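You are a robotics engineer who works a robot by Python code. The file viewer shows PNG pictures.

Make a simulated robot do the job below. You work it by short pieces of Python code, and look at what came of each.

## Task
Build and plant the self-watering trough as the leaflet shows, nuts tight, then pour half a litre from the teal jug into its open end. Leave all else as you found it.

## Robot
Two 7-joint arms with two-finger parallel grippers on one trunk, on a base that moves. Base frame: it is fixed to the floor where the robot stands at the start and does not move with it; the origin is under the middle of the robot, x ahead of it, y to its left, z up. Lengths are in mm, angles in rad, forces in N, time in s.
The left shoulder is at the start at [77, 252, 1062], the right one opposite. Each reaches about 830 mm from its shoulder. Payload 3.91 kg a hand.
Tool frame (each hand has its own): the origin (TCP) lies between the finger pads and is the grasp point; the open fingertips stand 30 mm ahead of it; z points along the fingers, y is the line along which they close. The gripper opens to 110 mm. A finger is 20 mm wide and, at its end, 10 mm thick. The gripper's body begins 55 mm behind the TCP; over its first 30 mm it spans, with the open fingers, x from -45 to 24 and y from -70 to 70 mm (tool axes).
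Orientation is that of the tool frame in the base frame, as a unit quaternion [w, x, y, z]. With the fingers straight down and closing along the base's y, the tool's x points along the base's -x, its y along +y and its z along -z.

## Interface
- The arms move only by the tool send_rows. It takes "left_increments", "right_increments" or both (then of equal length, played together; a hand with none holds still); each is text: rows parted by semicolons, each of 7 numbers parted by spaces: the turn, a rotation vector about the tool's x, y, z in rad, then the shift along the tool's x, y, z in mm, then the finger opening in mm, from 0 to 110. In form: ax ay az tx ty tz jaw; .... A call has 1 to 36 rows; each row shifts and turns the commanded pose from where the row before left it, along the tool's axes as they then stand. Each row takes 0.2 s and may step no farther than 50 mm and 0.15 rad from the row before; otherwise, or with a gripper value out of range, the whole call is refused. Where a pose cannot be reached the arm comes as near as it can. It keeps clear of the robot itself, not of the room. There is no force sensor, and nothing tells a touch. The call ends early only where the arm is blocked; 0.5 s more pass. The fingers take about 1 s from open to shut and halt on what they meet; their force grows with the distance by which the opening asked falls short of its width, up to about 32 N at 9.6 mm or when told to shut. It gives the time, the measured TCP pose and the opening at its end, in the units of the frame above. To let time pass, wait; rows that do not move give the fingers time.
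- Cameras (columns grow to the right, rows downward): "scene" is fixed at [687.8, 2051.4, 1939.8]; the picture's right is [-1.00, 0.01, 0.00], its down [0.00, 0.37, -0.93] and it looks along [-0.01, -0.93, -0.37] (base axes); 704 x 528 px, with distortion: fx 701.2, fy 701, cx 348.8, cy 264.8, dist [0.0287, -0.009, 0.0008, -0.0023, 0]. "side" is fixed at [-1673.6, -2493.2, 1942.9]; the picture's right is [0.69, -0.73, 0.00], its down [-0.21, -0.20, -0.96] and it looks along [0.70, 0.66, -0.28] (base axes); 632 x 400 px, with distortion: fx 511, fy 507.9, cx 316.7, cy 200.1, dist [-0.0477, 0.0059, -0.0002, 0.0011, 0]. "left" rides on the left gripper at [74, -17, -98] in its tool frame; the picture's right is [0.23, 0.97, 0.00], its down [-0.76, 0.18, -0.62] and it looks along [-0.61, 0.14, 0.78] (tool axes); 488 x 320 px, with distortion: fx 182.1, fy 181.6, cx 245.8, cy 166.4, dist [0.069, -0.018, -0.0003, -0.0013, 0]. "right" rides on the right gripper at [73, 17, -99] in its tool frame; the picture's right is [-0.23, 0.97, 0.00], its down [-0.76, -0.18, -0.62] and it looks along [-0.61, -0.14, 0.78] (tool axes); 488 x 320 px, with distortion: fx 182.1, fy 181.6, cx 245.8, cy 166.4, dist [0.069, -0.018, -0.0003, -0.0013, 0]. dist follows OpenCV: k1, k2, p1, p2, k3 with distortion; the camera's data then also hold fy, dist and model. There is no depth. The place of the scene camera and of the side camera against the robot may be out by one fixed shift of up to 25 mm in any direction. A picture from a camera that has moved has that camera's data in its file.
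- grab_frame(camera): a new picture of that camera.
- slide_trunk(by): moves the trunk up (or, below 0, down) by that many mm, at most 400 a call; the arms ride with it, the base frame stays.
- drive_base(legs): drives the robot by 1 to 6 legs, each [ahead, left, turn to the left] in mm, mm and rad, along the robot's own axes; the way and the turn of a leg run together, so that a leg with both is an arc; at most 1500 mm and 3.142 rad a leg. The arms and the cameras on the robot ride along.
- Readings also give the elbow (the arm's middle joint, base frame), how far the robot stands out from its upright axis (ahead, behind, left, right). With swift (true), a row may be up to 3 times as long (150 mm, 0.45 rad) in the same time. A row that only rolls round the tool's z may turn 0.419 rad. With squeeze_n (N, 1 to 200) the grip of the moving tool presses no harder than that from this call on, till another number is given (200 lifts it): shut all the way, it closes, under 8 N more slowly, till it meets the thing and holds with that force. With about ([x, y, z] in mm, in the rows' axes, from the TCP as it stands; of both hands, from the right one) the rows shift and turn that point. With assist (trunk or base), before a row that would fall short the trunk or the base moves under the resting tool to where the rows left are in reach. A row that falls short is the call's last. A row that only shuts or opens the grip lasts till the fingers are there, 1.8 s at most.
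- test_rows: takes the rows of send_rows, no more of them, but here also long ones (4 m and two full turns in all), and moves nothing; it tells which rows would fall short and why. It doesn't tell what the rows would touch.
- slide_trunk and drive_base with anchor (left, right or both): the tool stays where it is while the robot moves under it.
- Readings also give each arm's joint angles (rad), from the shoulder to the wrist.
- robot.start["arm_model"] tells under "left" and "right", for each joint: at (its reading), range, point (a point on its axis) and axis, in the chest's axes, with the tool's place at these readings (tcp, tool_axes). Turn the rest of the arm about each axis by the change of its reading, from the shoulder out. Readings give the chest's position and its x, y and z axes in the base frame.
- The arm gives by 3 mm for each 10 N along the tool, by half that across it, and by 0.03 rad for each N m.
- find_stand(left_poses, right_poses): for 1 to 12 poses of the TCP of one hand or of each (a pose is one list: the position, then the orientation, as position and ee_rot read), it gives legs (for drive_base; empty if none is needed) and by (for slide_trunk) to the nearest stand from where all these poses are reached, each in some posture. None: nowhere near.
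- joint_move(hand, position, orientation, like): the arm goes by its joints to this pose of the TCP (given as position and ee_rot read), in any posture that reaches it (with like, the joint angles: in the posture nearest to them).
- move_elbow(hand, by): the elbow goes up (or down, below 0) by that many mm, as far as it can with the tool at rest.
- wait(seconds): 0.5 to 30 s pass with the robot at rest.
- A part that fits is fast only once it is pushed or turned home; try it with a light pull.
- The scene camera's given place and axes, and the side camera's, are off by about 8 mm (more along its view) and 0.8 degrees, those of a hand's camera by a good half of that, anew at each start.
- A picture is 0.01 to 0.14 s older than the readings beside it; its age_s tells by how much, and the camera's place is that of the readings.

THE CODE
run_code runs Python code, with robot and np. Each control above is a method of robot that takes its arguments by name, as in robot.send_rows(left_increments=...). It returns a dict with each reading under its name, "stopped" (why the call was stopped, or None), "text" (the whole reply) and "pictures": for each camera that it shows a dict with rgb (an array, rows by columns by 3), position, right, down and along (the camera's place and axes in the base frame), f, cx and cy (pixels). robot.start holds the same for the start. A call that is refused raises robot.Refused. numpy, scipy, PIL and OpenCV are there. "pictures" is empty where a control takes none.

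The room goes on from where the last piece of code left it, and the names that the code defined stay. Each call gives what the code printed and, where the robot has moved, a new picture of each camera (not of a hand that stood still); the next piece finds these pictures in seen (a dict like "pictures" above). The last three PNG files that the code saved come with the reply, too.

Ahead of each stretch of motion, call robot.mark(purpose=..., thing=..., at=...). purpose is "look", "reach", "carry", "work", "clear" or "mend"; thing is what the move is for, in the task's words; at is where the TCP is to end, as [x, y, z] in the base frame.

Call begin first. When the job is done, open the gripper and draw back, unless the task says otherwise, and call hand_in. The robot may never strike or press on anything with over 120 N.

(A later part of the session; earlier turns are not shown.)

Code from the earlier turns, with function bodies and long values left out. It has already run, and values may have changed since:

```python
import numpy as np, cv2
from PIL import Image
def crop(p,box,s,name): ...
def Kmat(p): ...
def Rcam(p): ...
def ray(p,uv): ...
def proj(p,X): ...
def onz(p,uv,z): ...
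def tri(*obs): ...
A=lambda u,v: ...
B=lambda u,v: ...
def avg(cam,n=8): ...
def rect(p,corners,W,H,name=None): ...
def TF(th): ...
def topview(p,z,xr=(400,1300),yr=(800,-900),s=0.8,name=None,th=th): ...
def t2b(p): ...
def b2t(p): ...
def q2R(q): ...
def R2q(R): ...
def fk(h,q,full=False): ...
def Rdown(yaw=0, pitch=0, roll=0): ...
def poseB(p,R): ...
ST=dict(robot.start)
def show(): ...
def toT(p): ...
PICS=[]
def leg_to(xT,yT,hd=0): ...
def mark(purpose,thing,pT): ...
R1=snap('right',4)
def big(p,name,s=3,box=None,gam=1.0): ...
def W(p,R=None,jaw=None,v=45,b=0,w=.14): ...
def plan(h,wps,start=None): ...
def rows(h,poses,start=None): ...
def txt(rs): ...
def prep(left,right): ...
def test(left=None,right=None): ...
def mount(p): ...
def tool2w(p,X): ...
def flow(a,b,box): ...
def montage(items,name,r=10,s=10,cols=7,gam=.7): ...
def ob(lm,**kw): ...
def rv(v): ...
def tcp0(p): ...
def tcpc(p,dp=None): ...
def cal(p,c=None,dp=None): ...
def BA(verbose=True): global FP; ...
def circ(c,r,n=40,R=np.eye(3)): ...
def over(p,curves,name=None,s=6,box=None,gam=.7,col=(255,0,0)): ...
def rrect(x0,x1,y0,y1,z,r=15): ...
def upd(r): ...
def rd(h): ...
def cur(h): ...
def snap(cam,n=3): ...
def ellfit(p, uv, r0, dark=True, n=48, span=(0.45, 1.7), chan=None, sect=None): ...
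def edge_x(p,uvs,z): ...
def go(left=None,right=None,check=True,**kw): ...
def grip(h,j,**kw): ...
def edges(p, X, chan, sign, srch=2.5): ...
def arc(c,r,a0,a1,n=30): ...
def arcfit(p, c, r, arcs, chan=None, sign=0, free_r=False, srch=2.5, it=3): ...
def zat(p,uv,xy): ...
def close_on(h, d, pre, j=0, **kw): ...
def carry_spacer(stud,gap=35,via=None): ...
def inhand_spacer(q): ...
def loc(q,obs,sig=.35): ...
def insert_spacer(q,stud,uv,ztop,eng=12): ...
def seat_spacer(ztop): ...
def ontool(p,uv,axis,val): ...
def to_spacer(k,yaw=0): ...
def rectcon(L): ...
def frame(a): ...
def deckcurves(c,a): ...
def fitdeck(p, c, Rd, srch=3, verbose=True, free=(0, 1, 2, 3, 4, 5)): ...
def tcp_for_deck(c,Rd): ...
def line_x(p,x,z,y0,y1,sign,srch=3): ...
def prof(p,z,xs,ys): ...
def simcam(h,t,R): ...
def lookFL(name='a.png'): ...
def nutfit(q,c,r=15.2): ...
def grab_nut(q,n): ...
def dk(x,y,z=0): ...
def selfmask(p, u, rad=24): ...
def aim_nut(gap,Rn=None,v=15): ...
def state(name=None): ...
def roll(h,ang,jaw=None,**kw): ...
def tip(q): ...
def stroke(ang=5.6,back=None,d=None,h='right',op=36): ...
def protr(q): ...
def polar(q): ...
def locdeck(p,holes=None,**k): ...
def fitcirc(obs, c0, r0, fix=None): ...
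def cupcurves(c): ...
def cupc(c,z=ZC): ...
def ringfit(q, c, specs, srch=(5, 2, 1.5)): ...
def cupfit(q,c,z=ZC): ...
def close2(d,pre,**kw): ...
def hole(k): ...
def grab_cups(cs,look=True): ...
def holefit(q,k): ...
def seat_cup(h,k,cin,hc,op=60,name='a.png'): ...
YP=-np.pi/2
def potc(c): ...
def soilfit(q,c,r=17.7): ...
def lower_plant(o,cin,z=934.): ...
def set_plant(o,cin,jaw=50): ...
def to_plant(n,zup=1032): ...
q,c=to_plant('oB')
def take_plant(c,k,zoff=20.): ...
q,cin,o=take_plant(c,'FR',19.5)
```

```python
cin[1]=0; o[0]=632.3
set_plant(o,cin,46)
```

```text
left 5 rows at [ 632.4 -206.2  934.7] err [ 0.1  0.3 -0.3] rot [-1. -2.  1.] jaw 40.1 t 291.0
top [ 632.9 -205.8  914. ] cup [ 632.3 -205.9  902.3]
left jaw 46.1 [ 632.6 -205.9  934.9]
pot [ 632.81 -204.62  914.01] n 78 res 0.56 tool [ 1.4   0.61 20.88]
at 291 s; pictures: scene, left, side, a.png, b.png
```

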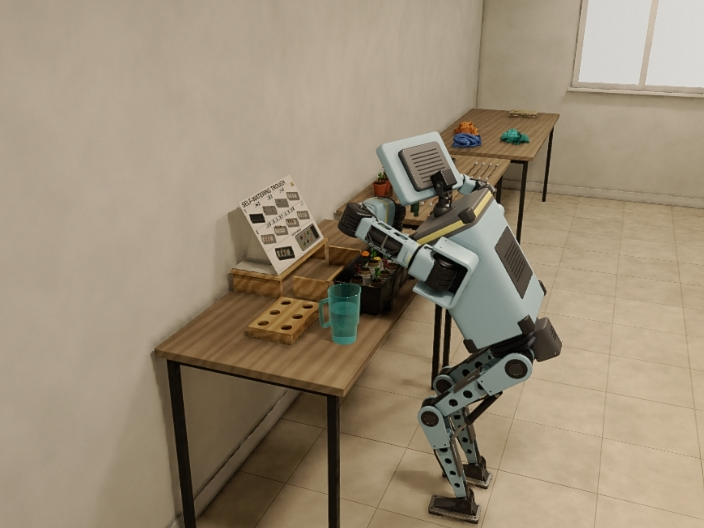

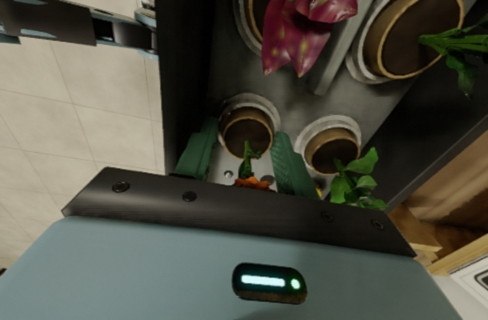

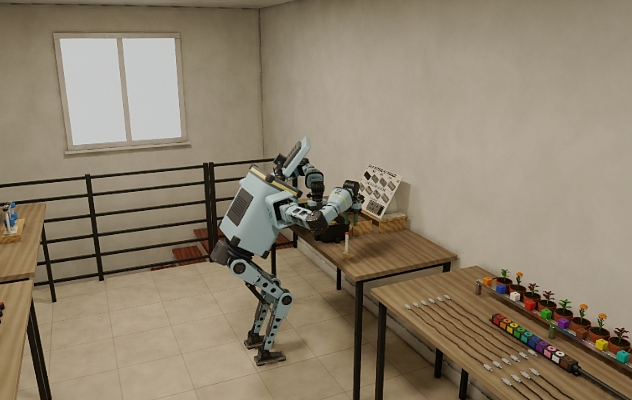

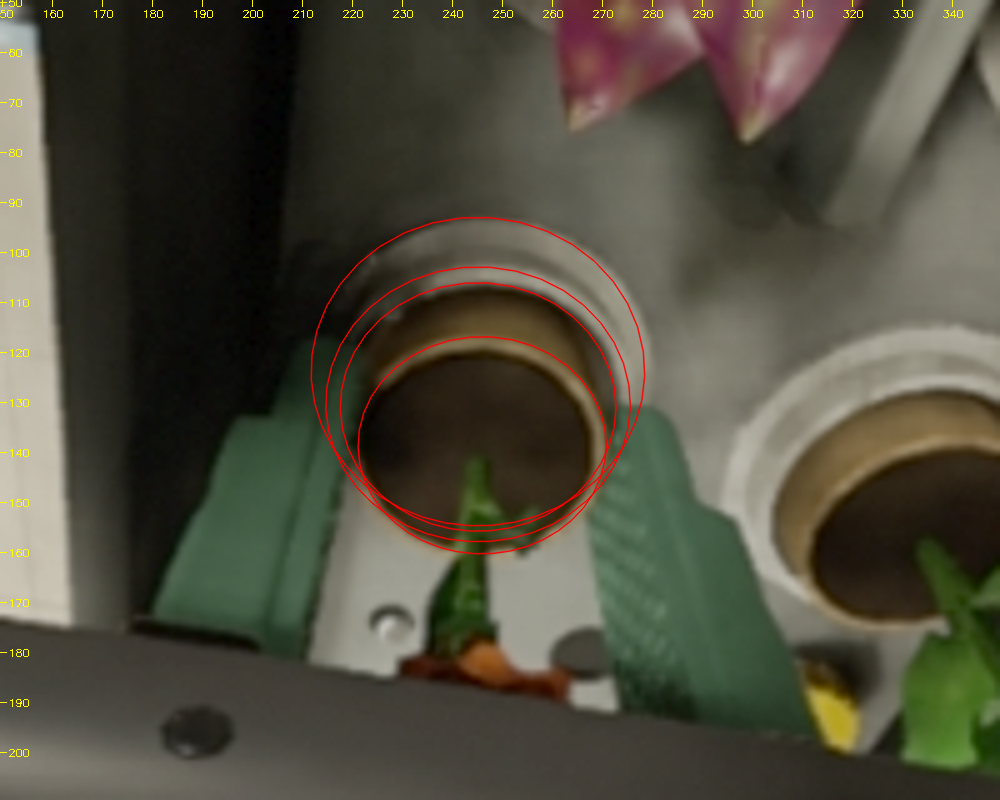

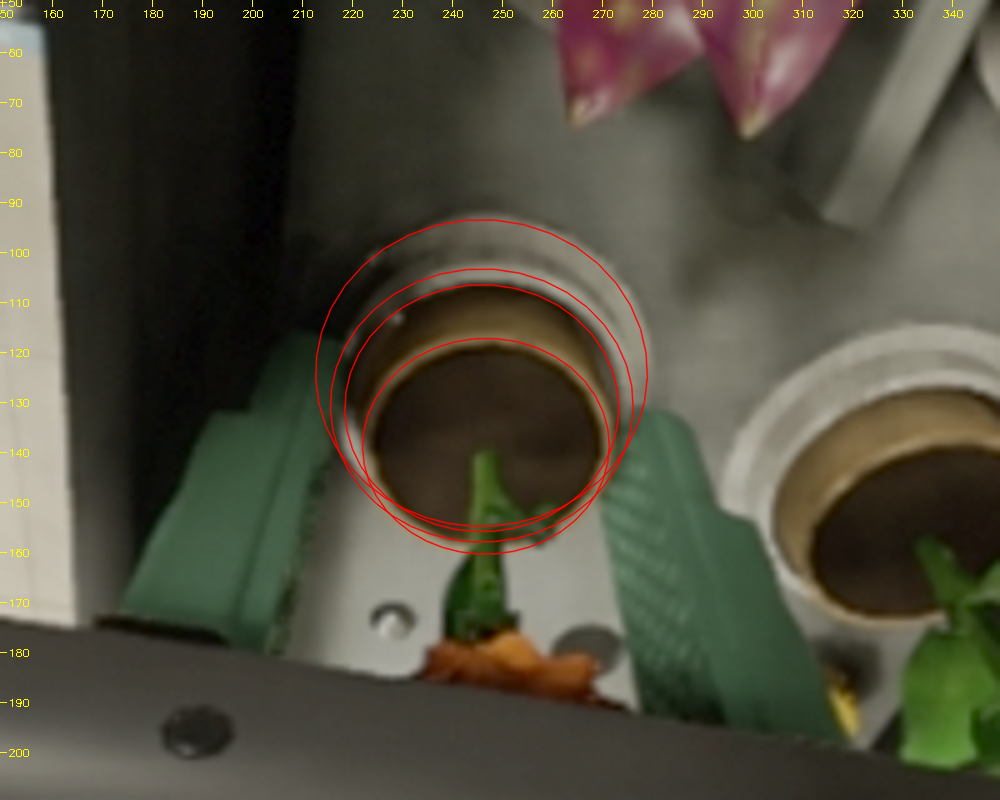

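```python
JC=np.array([644.2,254])
def jugc(c=JC): return [circ([*c,z],r) for z,r in((820,40.6),(998.3,53),(935.5,49),(880,48))]
def vis(p):
    u=proj(cal(p),[[*JC,z] for z in(820,880,935,998)]); return u
good=[]
for p in PICS:
    if p['cam'] in('left','right'):
        u=vis(p); ok=((u[:,0]>0)&(u[:,0]<488)&(u[:,1]>0)&(u[:,1]<(200 if p['cam']=='left' else 320)))
        if ok.sum()>=2: good.append(p['id']); print(p['id'],p['cam'],cal(p)['position'].round(),u.round().tolist())
print([ (n,globals()[n]['id']) for n in ['L1','L4','L5','L9','JG1','JG2','JG3','JG4','JG6']])
S10=snap('scene',8); big(S10,'a.png',11,(305,272,385,355))
```

```text
0 left [ 246.  262. 1235.] [[162.0, 165.0], [154.0, 179.0], [145.0, 195.0], [131.0, 217.0]]
1 right [ 363.  -20. 1175.] [[334.0, 177.0], [344.0, 194.0], [356.0, 214.0], [373.0, 244.0]]
4 left [ 585.  -73. 1235.] [[386.0, 95.0], [405.0, 105.0], [428.0, 117.0], [464.0, 135.0]]
13 left [ 614.  152. 1247.] [[296.0, 47.0], [303.0, 52.0], [311.0, 58.0], [325.0, 68.0]]
25 left [ 612.  327. 1247.] [[204.0, 21.0], [197.0, 23.0], [188.0, 25.0], [174.0, 28.0]]
30 right [ 557.   41. 1106.] [[423.0, 47.0], [467.0, 55.0], [526.0, 67.0], [639.0, 95.0]]
37 left [ 612.  329. 1247.] [[203.0, 20.0], [196.0, 22.0], [187.0, 24.0], [172.0, 27.0]]
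39 left [ 612.  329. 1247.] [[203.0, 20.0], [196.0, 22.0], [187.0, 24.0], [172.0, 27.0]]
42 left [ 612.  329. 1246.] [[203.0, 20.0], [196.0, 22.0], [187.0, 24.0], [172.0, 27.0]]
44 left [ 636.   67. 1123.] [[352.0, 95.0], [378.0, 103.0], [414.0, 113.0], [487.0, 134.0]]
46 left [ 635.   68. 1124.] [[352.0, 95.0], [378.0, 103.0], [413.0, 113.0], [486.0, 134.0]]
48 left [ 635.   68. 1124.] [[352.0, 95.0], [378.0, 103.0], [414.0, 113.0], [486.0, 134.0]]
50 left [ 635.   68. 1124.] [[352.0, 95.0], [377.0, 103.0], [413.0, 113.0], [486.0, 134.0]]
63 right [ 690. -328. 1027.] [[354.0, 273.0], [367.0, 301.0], [381.0, 334.0], [402.0, 382.0]]
64 right [ 691. -329. 1023.] [[354.0, 275.0], [367.0, 305.0], [382.0, 339.0], [402.0, 387.0]]
65 right [ 690. -329. 1027.] [[355.0, 273.0], [368.0, 302.0], [382.0, 336.0], [403.0, 383.0]]
66 right [ 691. -329. 1027.] [[353.0, 273.0], [366.0, 302.0], [381.0, 335.0], [401.0, 382.0]]
67 right [ 692. -328. 1024.] [[349.0, 275.0], [361.0, 304.0], [375.0, 338.0], [395.0, 385.0]]
68 right [ 692. -329. 1024.] [[349.0, 275.0], [361.0, 304.0], [375.0, 338.0], [394.0, 385.0]]
72 right [ 584.  -28. 1073.] [[316.0, 189.0], [327.0, 214.0], [341.0, 246.0], [365.0, 301.0]]
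73 right [ 583.  -28. 1041.] [[320.0, 200.0], [333.0, 230.0], [349.0, 269.0], [378.0, 337.0]]
74 right [ 583.  -29. 1034.] [[322.0, 203.0], [335.0, 234.0], [353.0, 274.0], [384.0, 346.0]]
75 right [ 583.  -29. 1026.] [[323.0, 206.0], [337.0, 238.0], [356.0, 281.0], [388.0, 357.0]]
76 right [ 647.  -42. 1025.] [[202.0, 217.0], [195.0, 249.0], [186.0, 291.0], [169.0, 363.0]]
77 right [ 647.  -43. 1025.] [[203.0, 218.0], [195.0, 250.0], [186.0, 292.0], [169.0, 365.0]]
78 right [ 648.  -43. 1024.] [[202.0, 218.0], [195.0, 250.0], [185.0, 292.0], [168.0, 365.0]]
79 right [ 648.  -42. 1023.] [[202.0, 218.0], [195.0, 251.0], [186.0, 293.0], [169.0, 366.0]]
80 right [ 649.  -42. 1024.] [[199.0, 216.0], [191.0, 248.0], [181.0, 290.0], [163.0, 363.0]]
86 left [ 614.   76. 1179.] [[363.0, 22.0], [387.0, 23.0], [419.0, 24.0], [478.0, 26.0]]
89 right [ 876. -532. 1101.] [[336.0, 279.0], [343.0, 299.0], [351.0, 321.0], [361.0, 350.0]]
93 right [ 990. -535. 1101.] [[370.0, 278.0], [380.0, 298.0], [391.0, 320.0], [405.0, 349.0]]
99 right [ 760. -252. 1103.] [[131.0, 225.0], [117.0, 248.0], [102.0, 274.0], [79.0, 312.0]]
101 right [ 763. -253. 1025.] [[113.0, 256.0], [95.0, 287.0], [74.0, 324.0], [45.0, 377.0]]
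118 left [ 808.  303. 1109.] [[103.0, 25.0], [66.0, 26.0], [11.0, 30.0], [-99.0, 44.0]]
132 left [ 810.  392. 1113.] [[121.0, 99.0], [96.0, 114.0], [62.0, 134.0], [-3.0, 174.0]]
133 left [ 810.  392. 1029.] [[82.0, 122.0], [36.0, 150.0], [-35.0, 193.0], [-182.0, 294.0]]
134 left [ 808.  391. 1028.] [[82.0, 121.0], [35.0, 149.0], [-36.0, 193.0], [-187.0, 294.0]]
138 left [ 895.  391. 1115.] [[56.0, 83.0], [15.0, 97.0], [-38.0, 115.0], [-122.0, 152.0]]
[('L1', 4), ('L4', 13), ('L5', 25), ('L9', 44), ('JG1', 132), ('JG2', 133), ('JG3', 138), ('JG4', 139), ('JG6', 144)]
at 291 s; pictures: a.png
```

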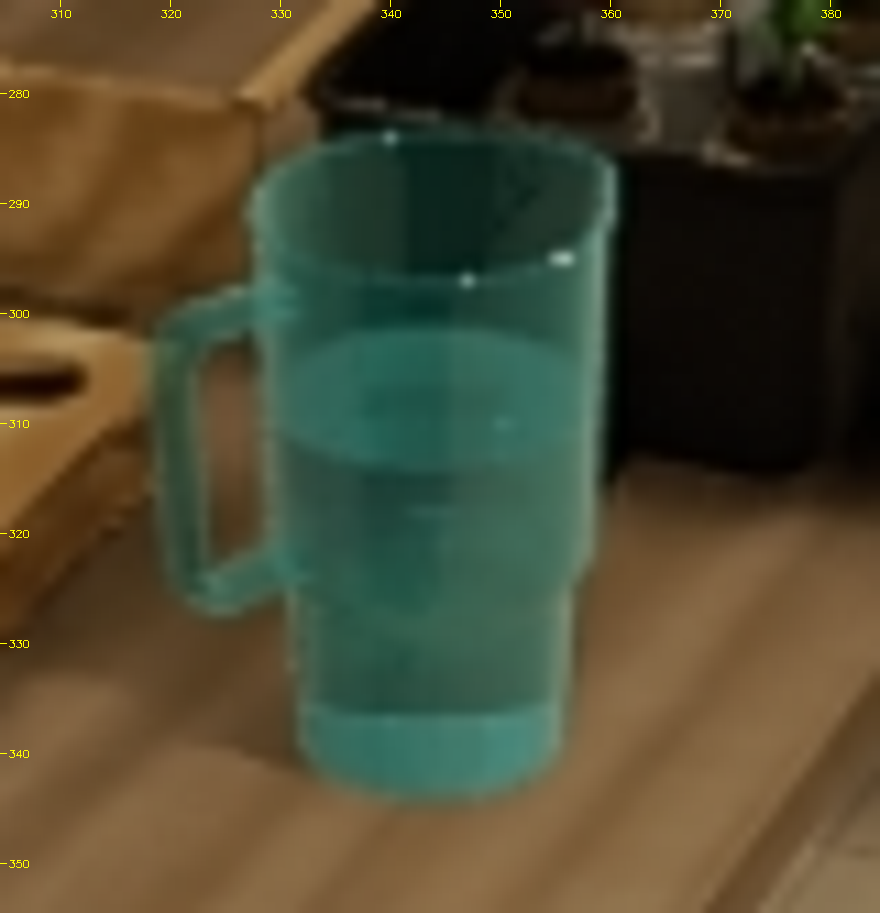

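```python
def avg(ids):
    p=dict(PICS[ids[0]]); p['rgb']=np.mean([PICS[i]['rgb'].astype(float) for i in ids],0).astype(np.uint8); return p
big(PICS[44],'a.png',6,(320,40,488,200),.7)
big(PICS[132],'b.png',6,(0,40,170,230),.7)
big(PICS[118],'c.png',7,(0,0,150,110),.7)
```

```text
at 291 s; pictures: a.png, b.png, c.png
```

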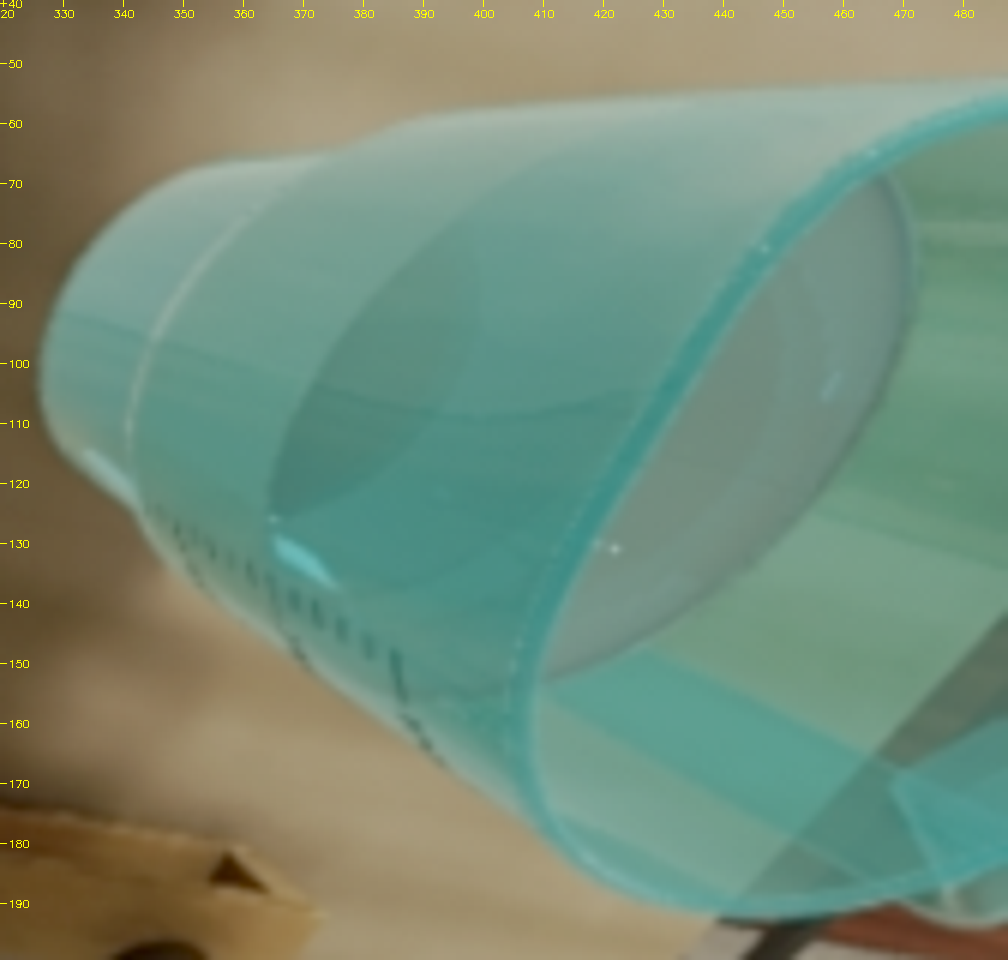

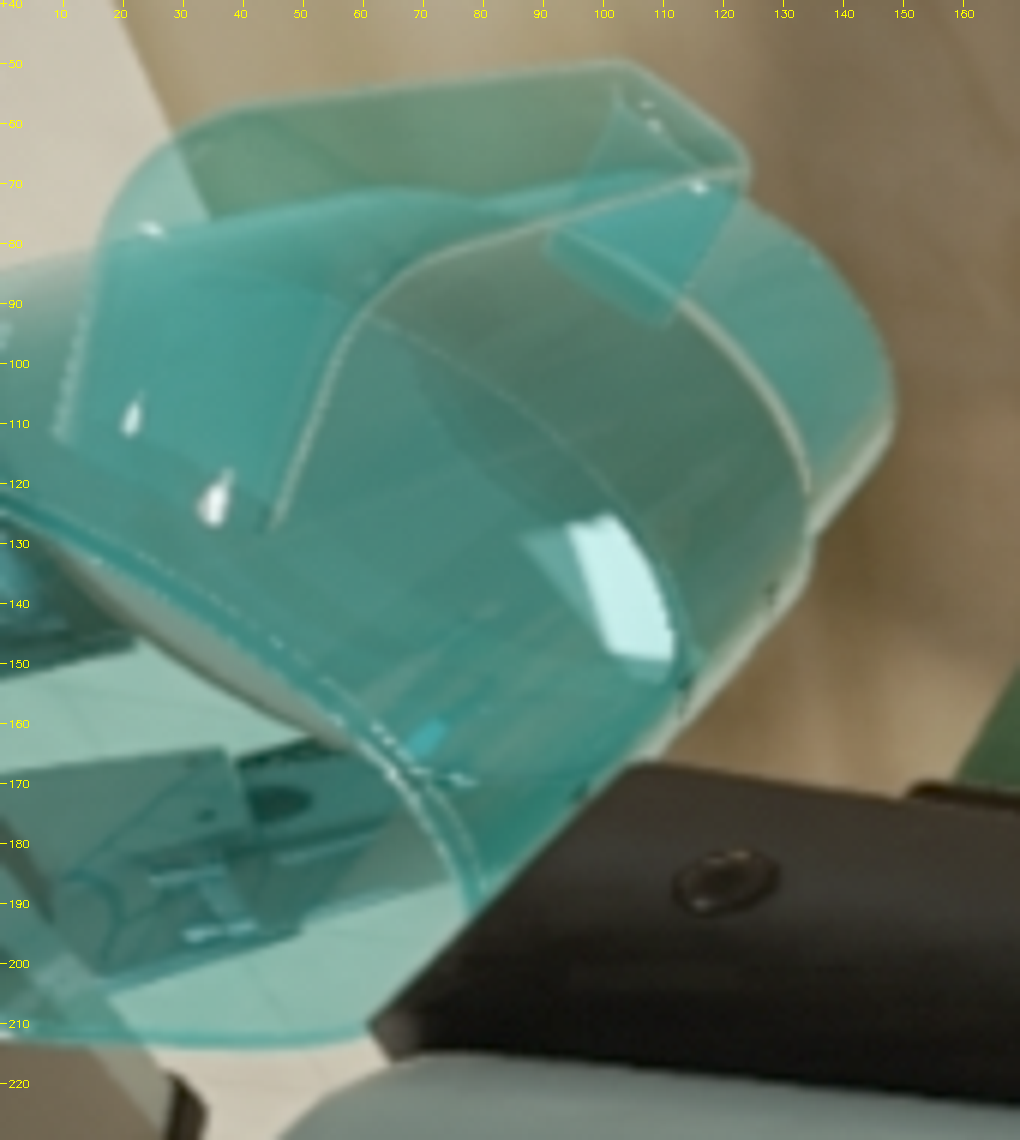

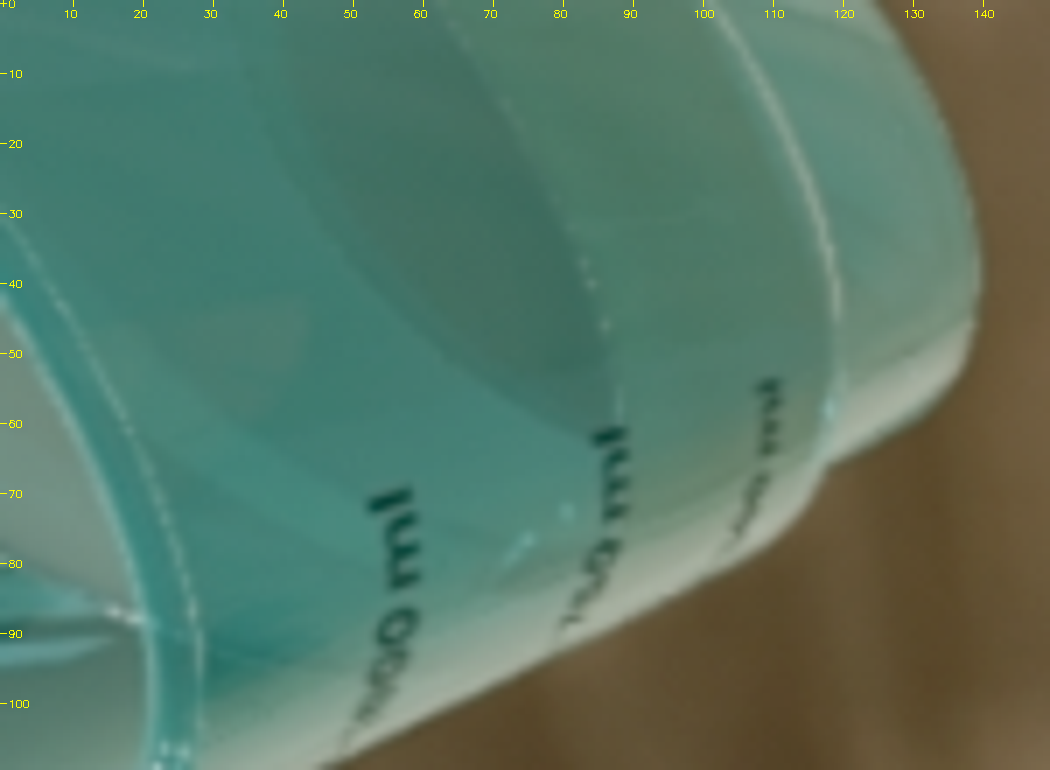

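```python
big(PICS[13],'a.png',9,(260,10,380,120),.8)
big(PICS[4],'b.png',8,(365,70,488,180),.8)
big(PICS[144],'c.png',10,(0,0,90,90),.7)
```

```text
at 291 s; pictures: a.png, b.png, c.png
```

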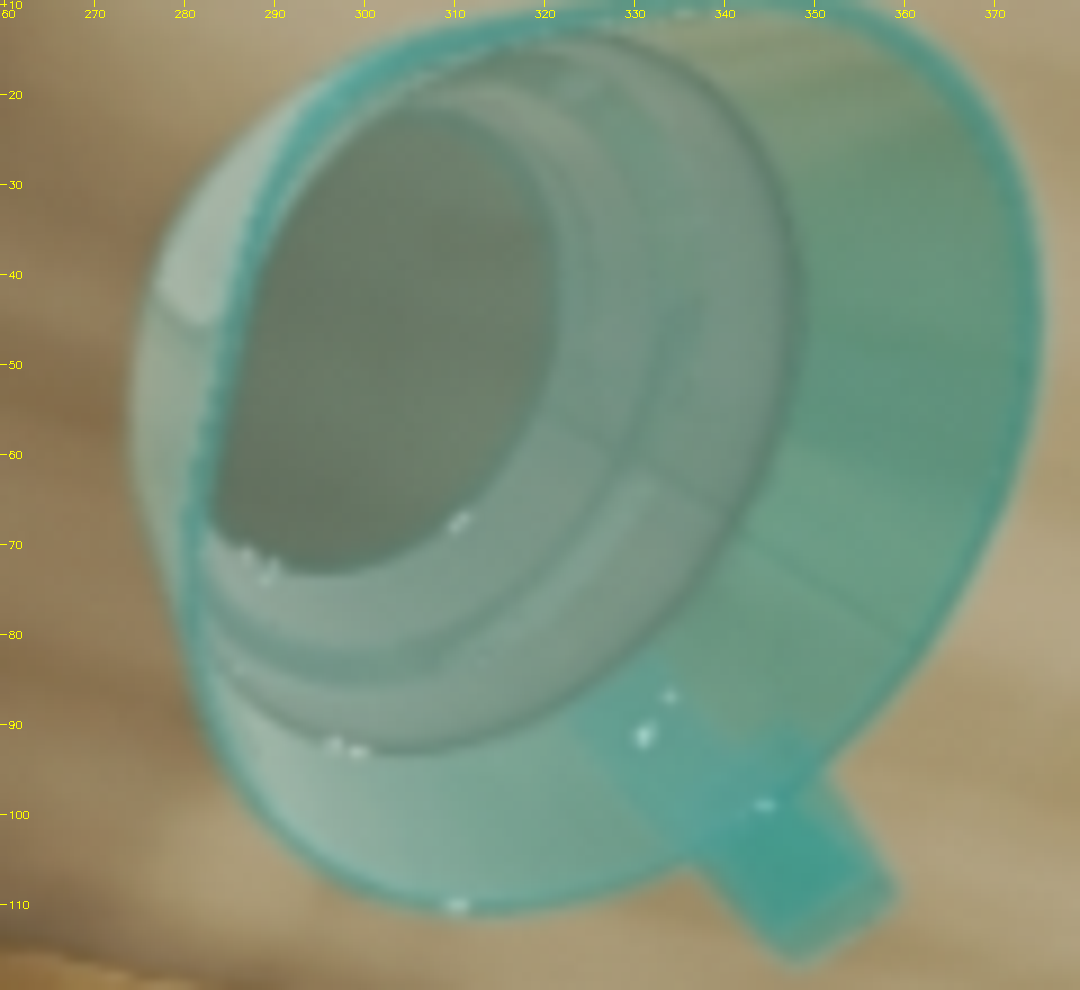

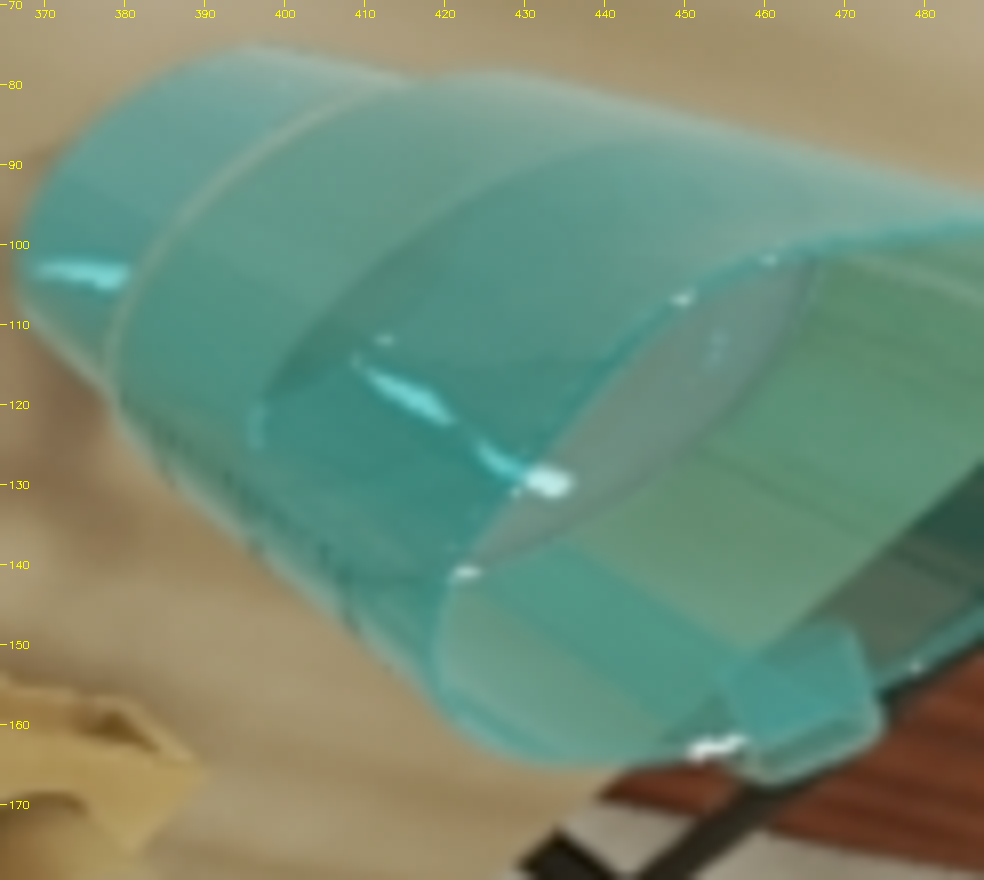

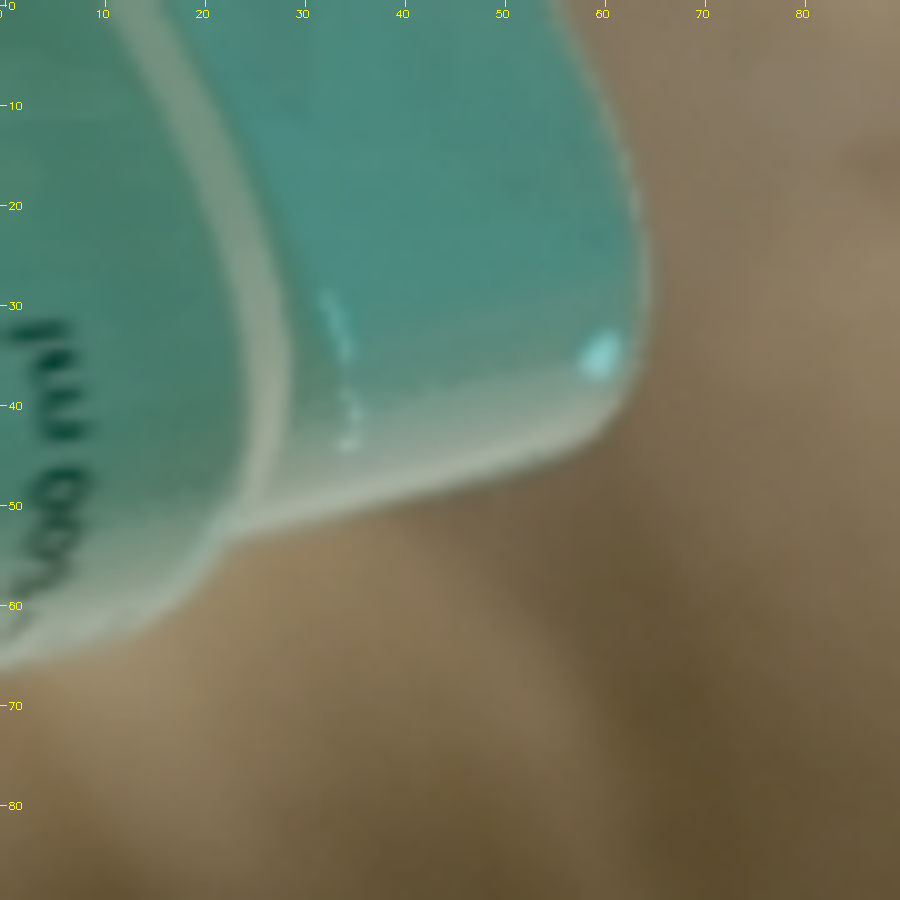

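```python
def topview(p,z,c=JC,half=110,s=4):
    g=(np.arange(2*half*s)+.5)/s-half
    X,Y=np.meshgrid(-g,-g,indexing='ij')  # rows: x down(-), cols: y (left = +)
    P=np.c_[X.ravel()+c[0],Y.ravel()+c[1],np.full(X.size,z)]
    u=proj(cal(p),P).reshape(*X.shape,2).astype(np.float32)
    im=cv2.remap((255*(p['rgb']/255.)**.75).astype(np.uint8),u[...,0],u[...,1],cv2.INTER_CUBIC)
    for r in(53,): cv2.circle(im,(half*s,half*s),r*s,(255,0,0),1,cv2.LINE_AA)
    for k in range(-100,101,20):
        cv2.putText(im,str(-k),((k+half)*s-8,12),0,.35,(255,255,0)); cv2.putText(im,str(-k),(0,(k+half)*s+4),0,.35,(255,255,0))
    return im
ims=[topview(PICS[i],998.3,half=100,s=3) for i in(13,25,44,132)]+[topview(S10,998.3,half=100,s=3),topview(PICS[0],998.3,half=100,s=3)]
Image.fromarray(np.vstack([np.hstack(ims[:3]),np.hstack(ims[3:])])).save('a.png')
big(PICS[25],'b.png',7,(110,0,250,110),.8)
```

```text
at 291 s; pictures: a.png, b.png
```

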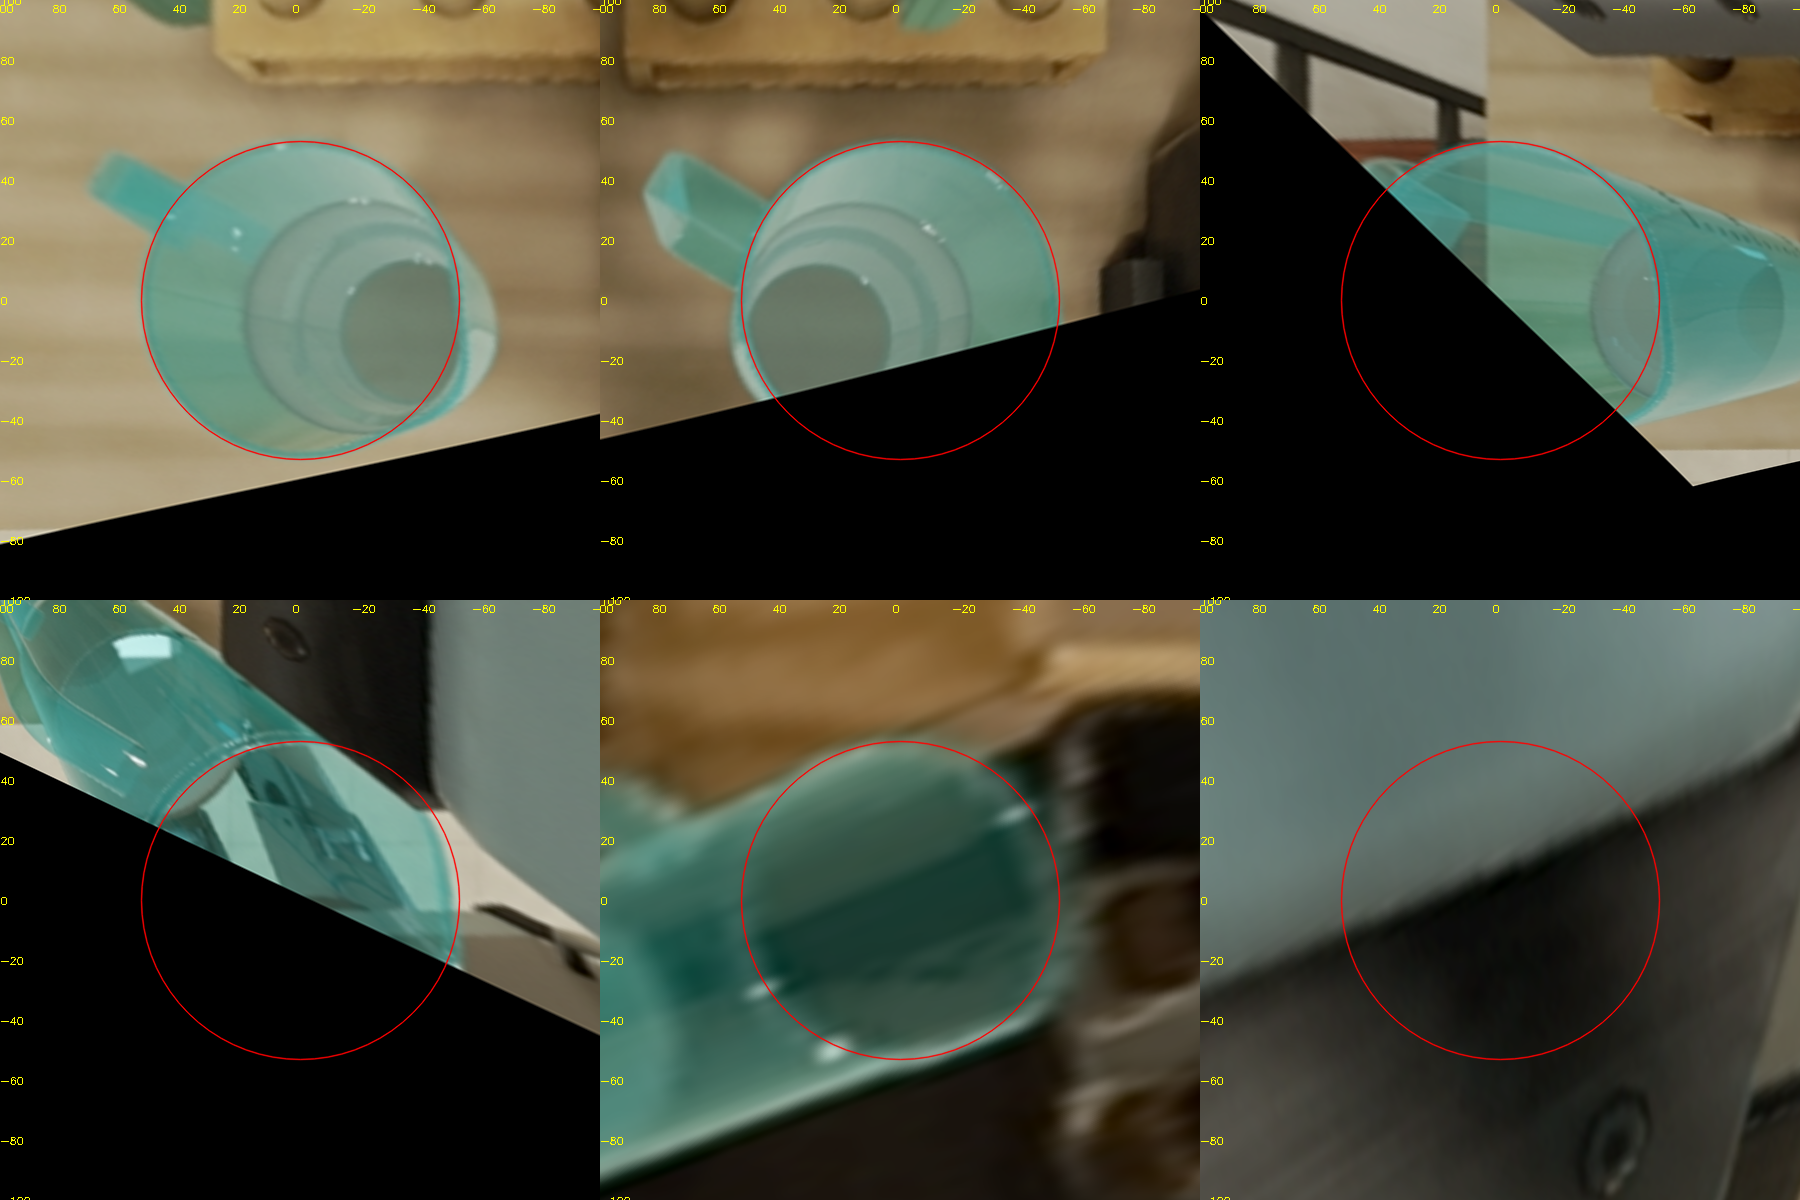

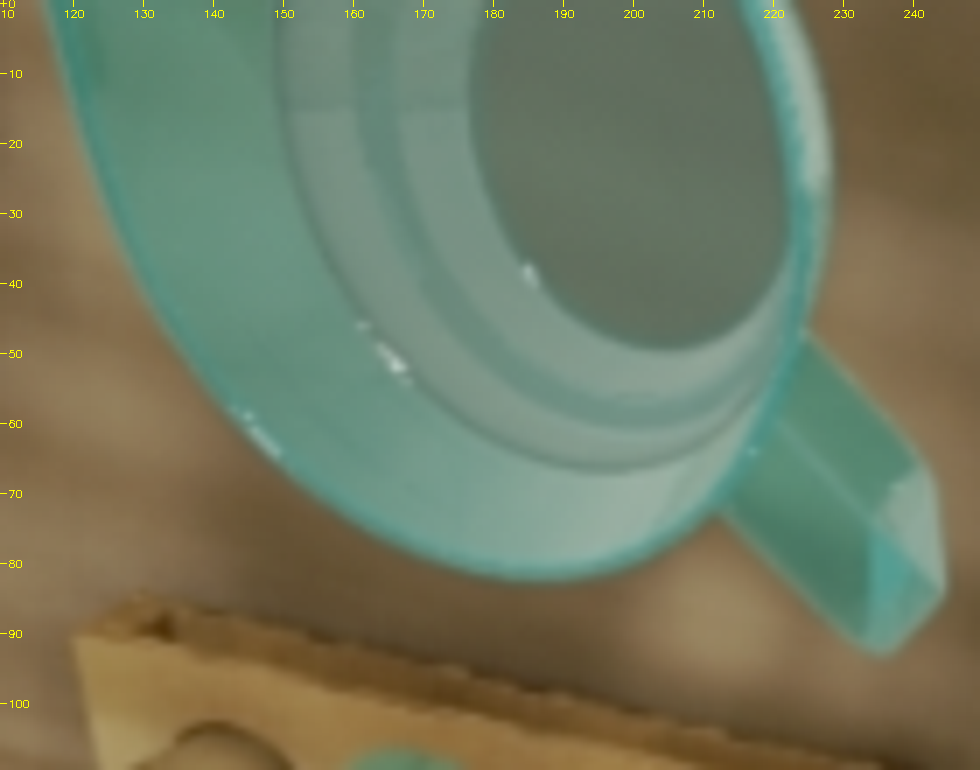

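```python
PH=np.radians(59)
def sideview(p,off=0,ph=None,c=JC,s=3,r0=-70,r1=120):
    ph=PH if ph is None else ph
    d=np.array([np.cos(ph),np.sin(ph),0]); n=np.array([-d[1],d[0],0])
    rr=r0+(np.arange((r1-r0)*s)+.5)/s; zz=1010-(np.arange(200*s)+.5)/s
    Z,Rr=np.meshgrid(zz,rr,indexing='ij')
    P=np.r_[c,0]+Rr.reshape(-1,1)*d+off*n+Z.reshape(-1,1)*[0,0,1]
    u=proj(cal(p),P).reshape(*Z.shape,2).astype(np.float32)
    im=cv2.remap((255*(p['rgb']/255.)**.75).astype(np.uint8),u[...,0],u[...,1],cv2.INTER_CUBIC)
    for k in range(-60,121,20): cv2.putText(im,str(k),((k-r0)*s-8,12),0,.35,(255,255,0)); cv2.line(im,((k-r0)*s,14),((k-r0)*s,22),(255,255,0))
    for k in range(820,1001,20): cv2.putText(im,str(k),(0,(1010-k)*s+4),0,.35,(255,255,0)); cv2.line(im,(im.shape[1]-8,(1010-k)*s),(im.shape[1],(1010-k)*s),(255,255,0))
    return im
Image.fromarray(np.hstack([sideview(S10,0,s=4),sideview(PICS[132],-10,s=4)])).save('a.png')
Image.fromarray(np.hstack([sideview(PICS[138],-10,s=4),sideview(PICS[0],10,s=4)])).save('b.png')
print(tri((cal(PICS[13]),(359.5,108)),(cal(PICS[25]),(244.5,84))),tri((cal(PICS[13]),(348,116.5)),(cal(PICS[25]),(235.5,93))))
```

```text
(array([685.8, 340.5, 973.7]), [0.8, 0.8]) (array([700.3, 330.5, 975.8]), [0.4, 0.4])
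at 291 s; pictures: a.png, b.png
```

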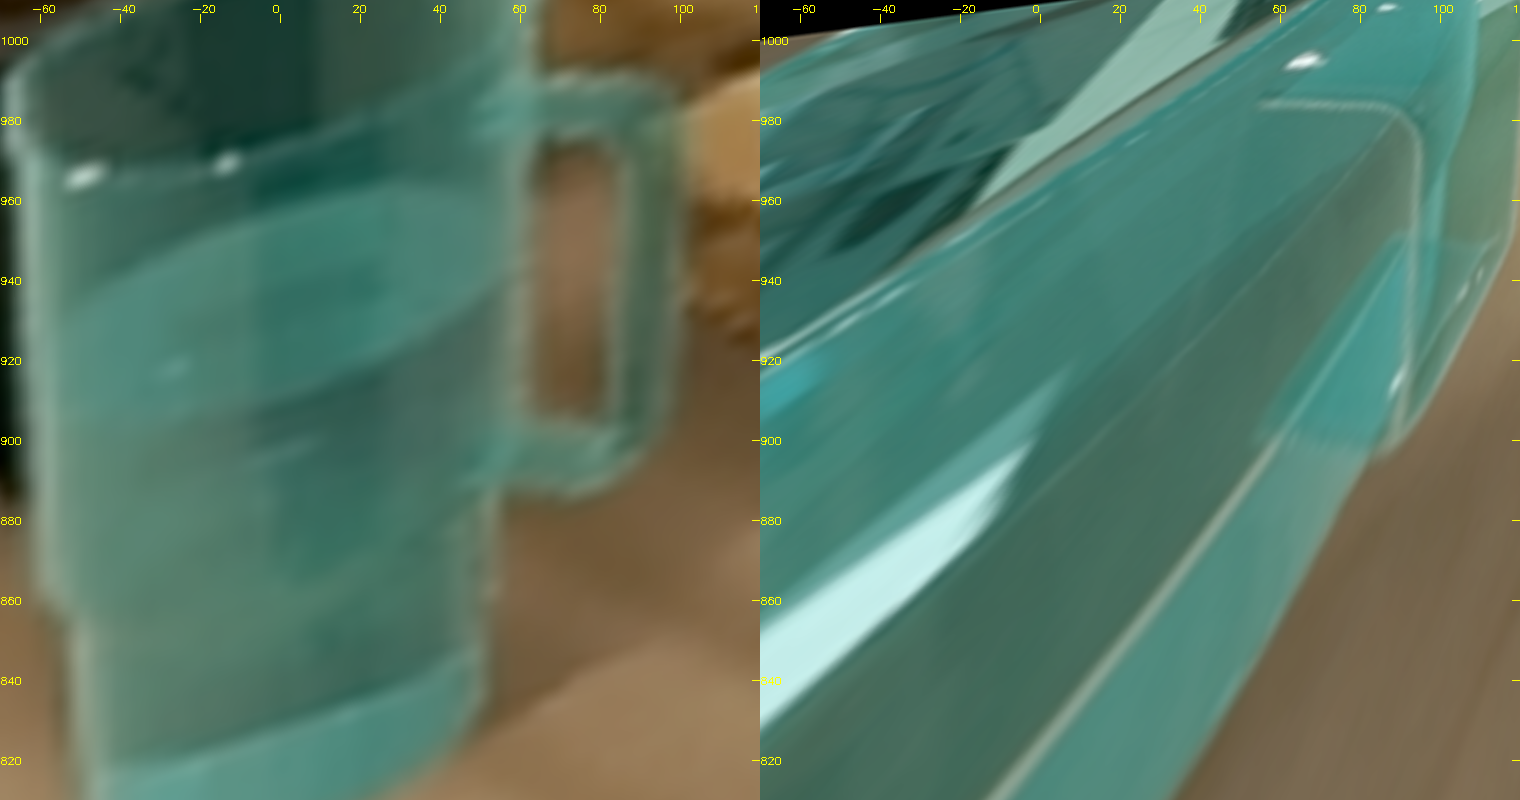

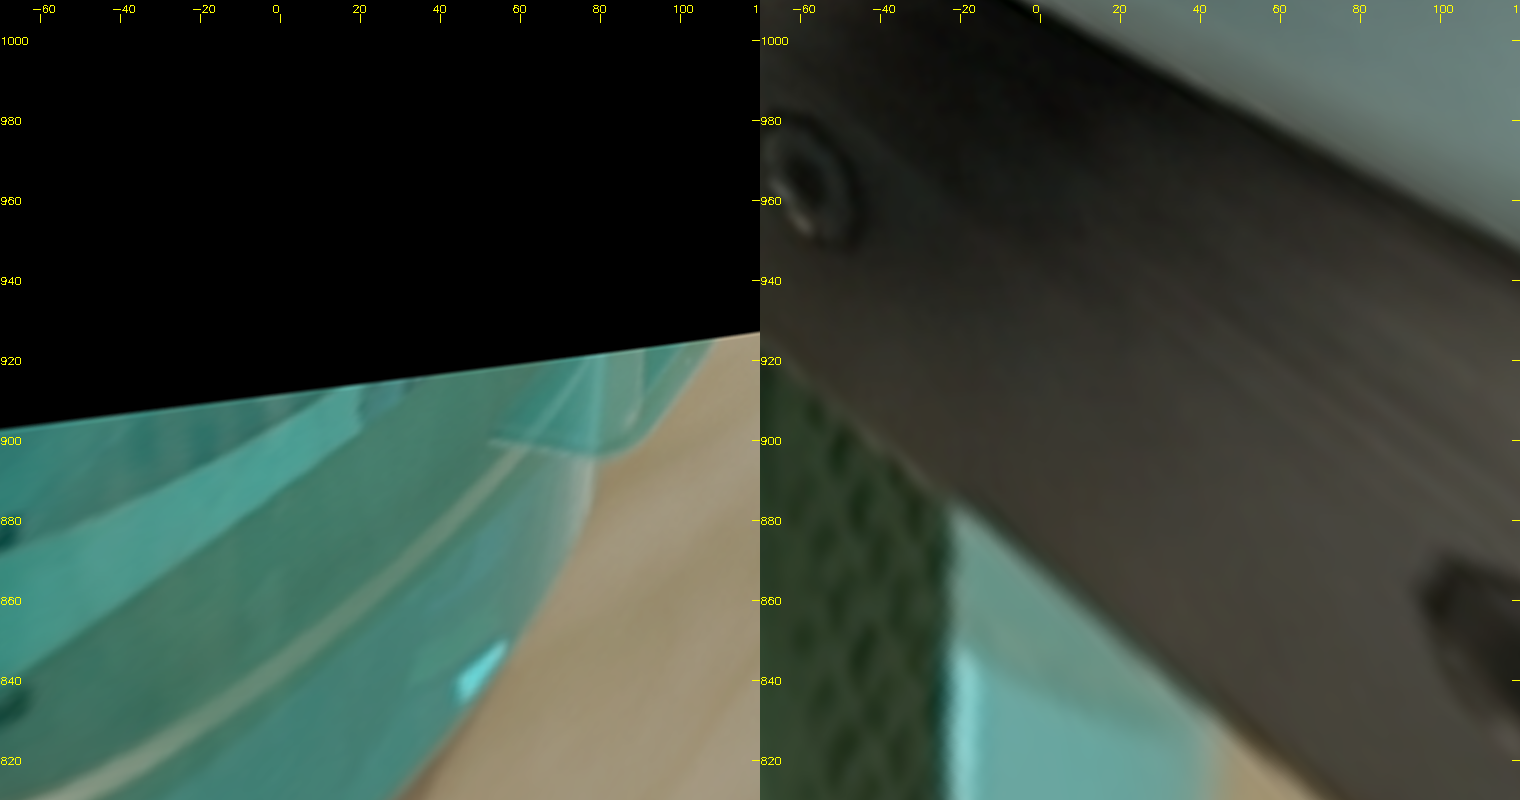

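```python
RG=snap('right',6); D10=snap('side',8)
big(RG,'a.png',8,(210,85,330,205),.8); big(D10,'b.png',14,(325,215,375,275),.8); big(R1,'c.png',2)
for h in('left','right'):
    for j in robot.start['arm_model'][h]['joints'] if isinstance(robot.start['arm_model'][h],dict) and 'joints' in robot.start['arm_model'][h] else []: print(h,j)
print(robot.start['arm_model']['left'].keys())
```

```text
dict_keys(['at', 'range', 'point', 'axis', 'slides', 'tcp', 'tool_axes'])
at 291 s; pictures: a.png, b.png, c.png
```

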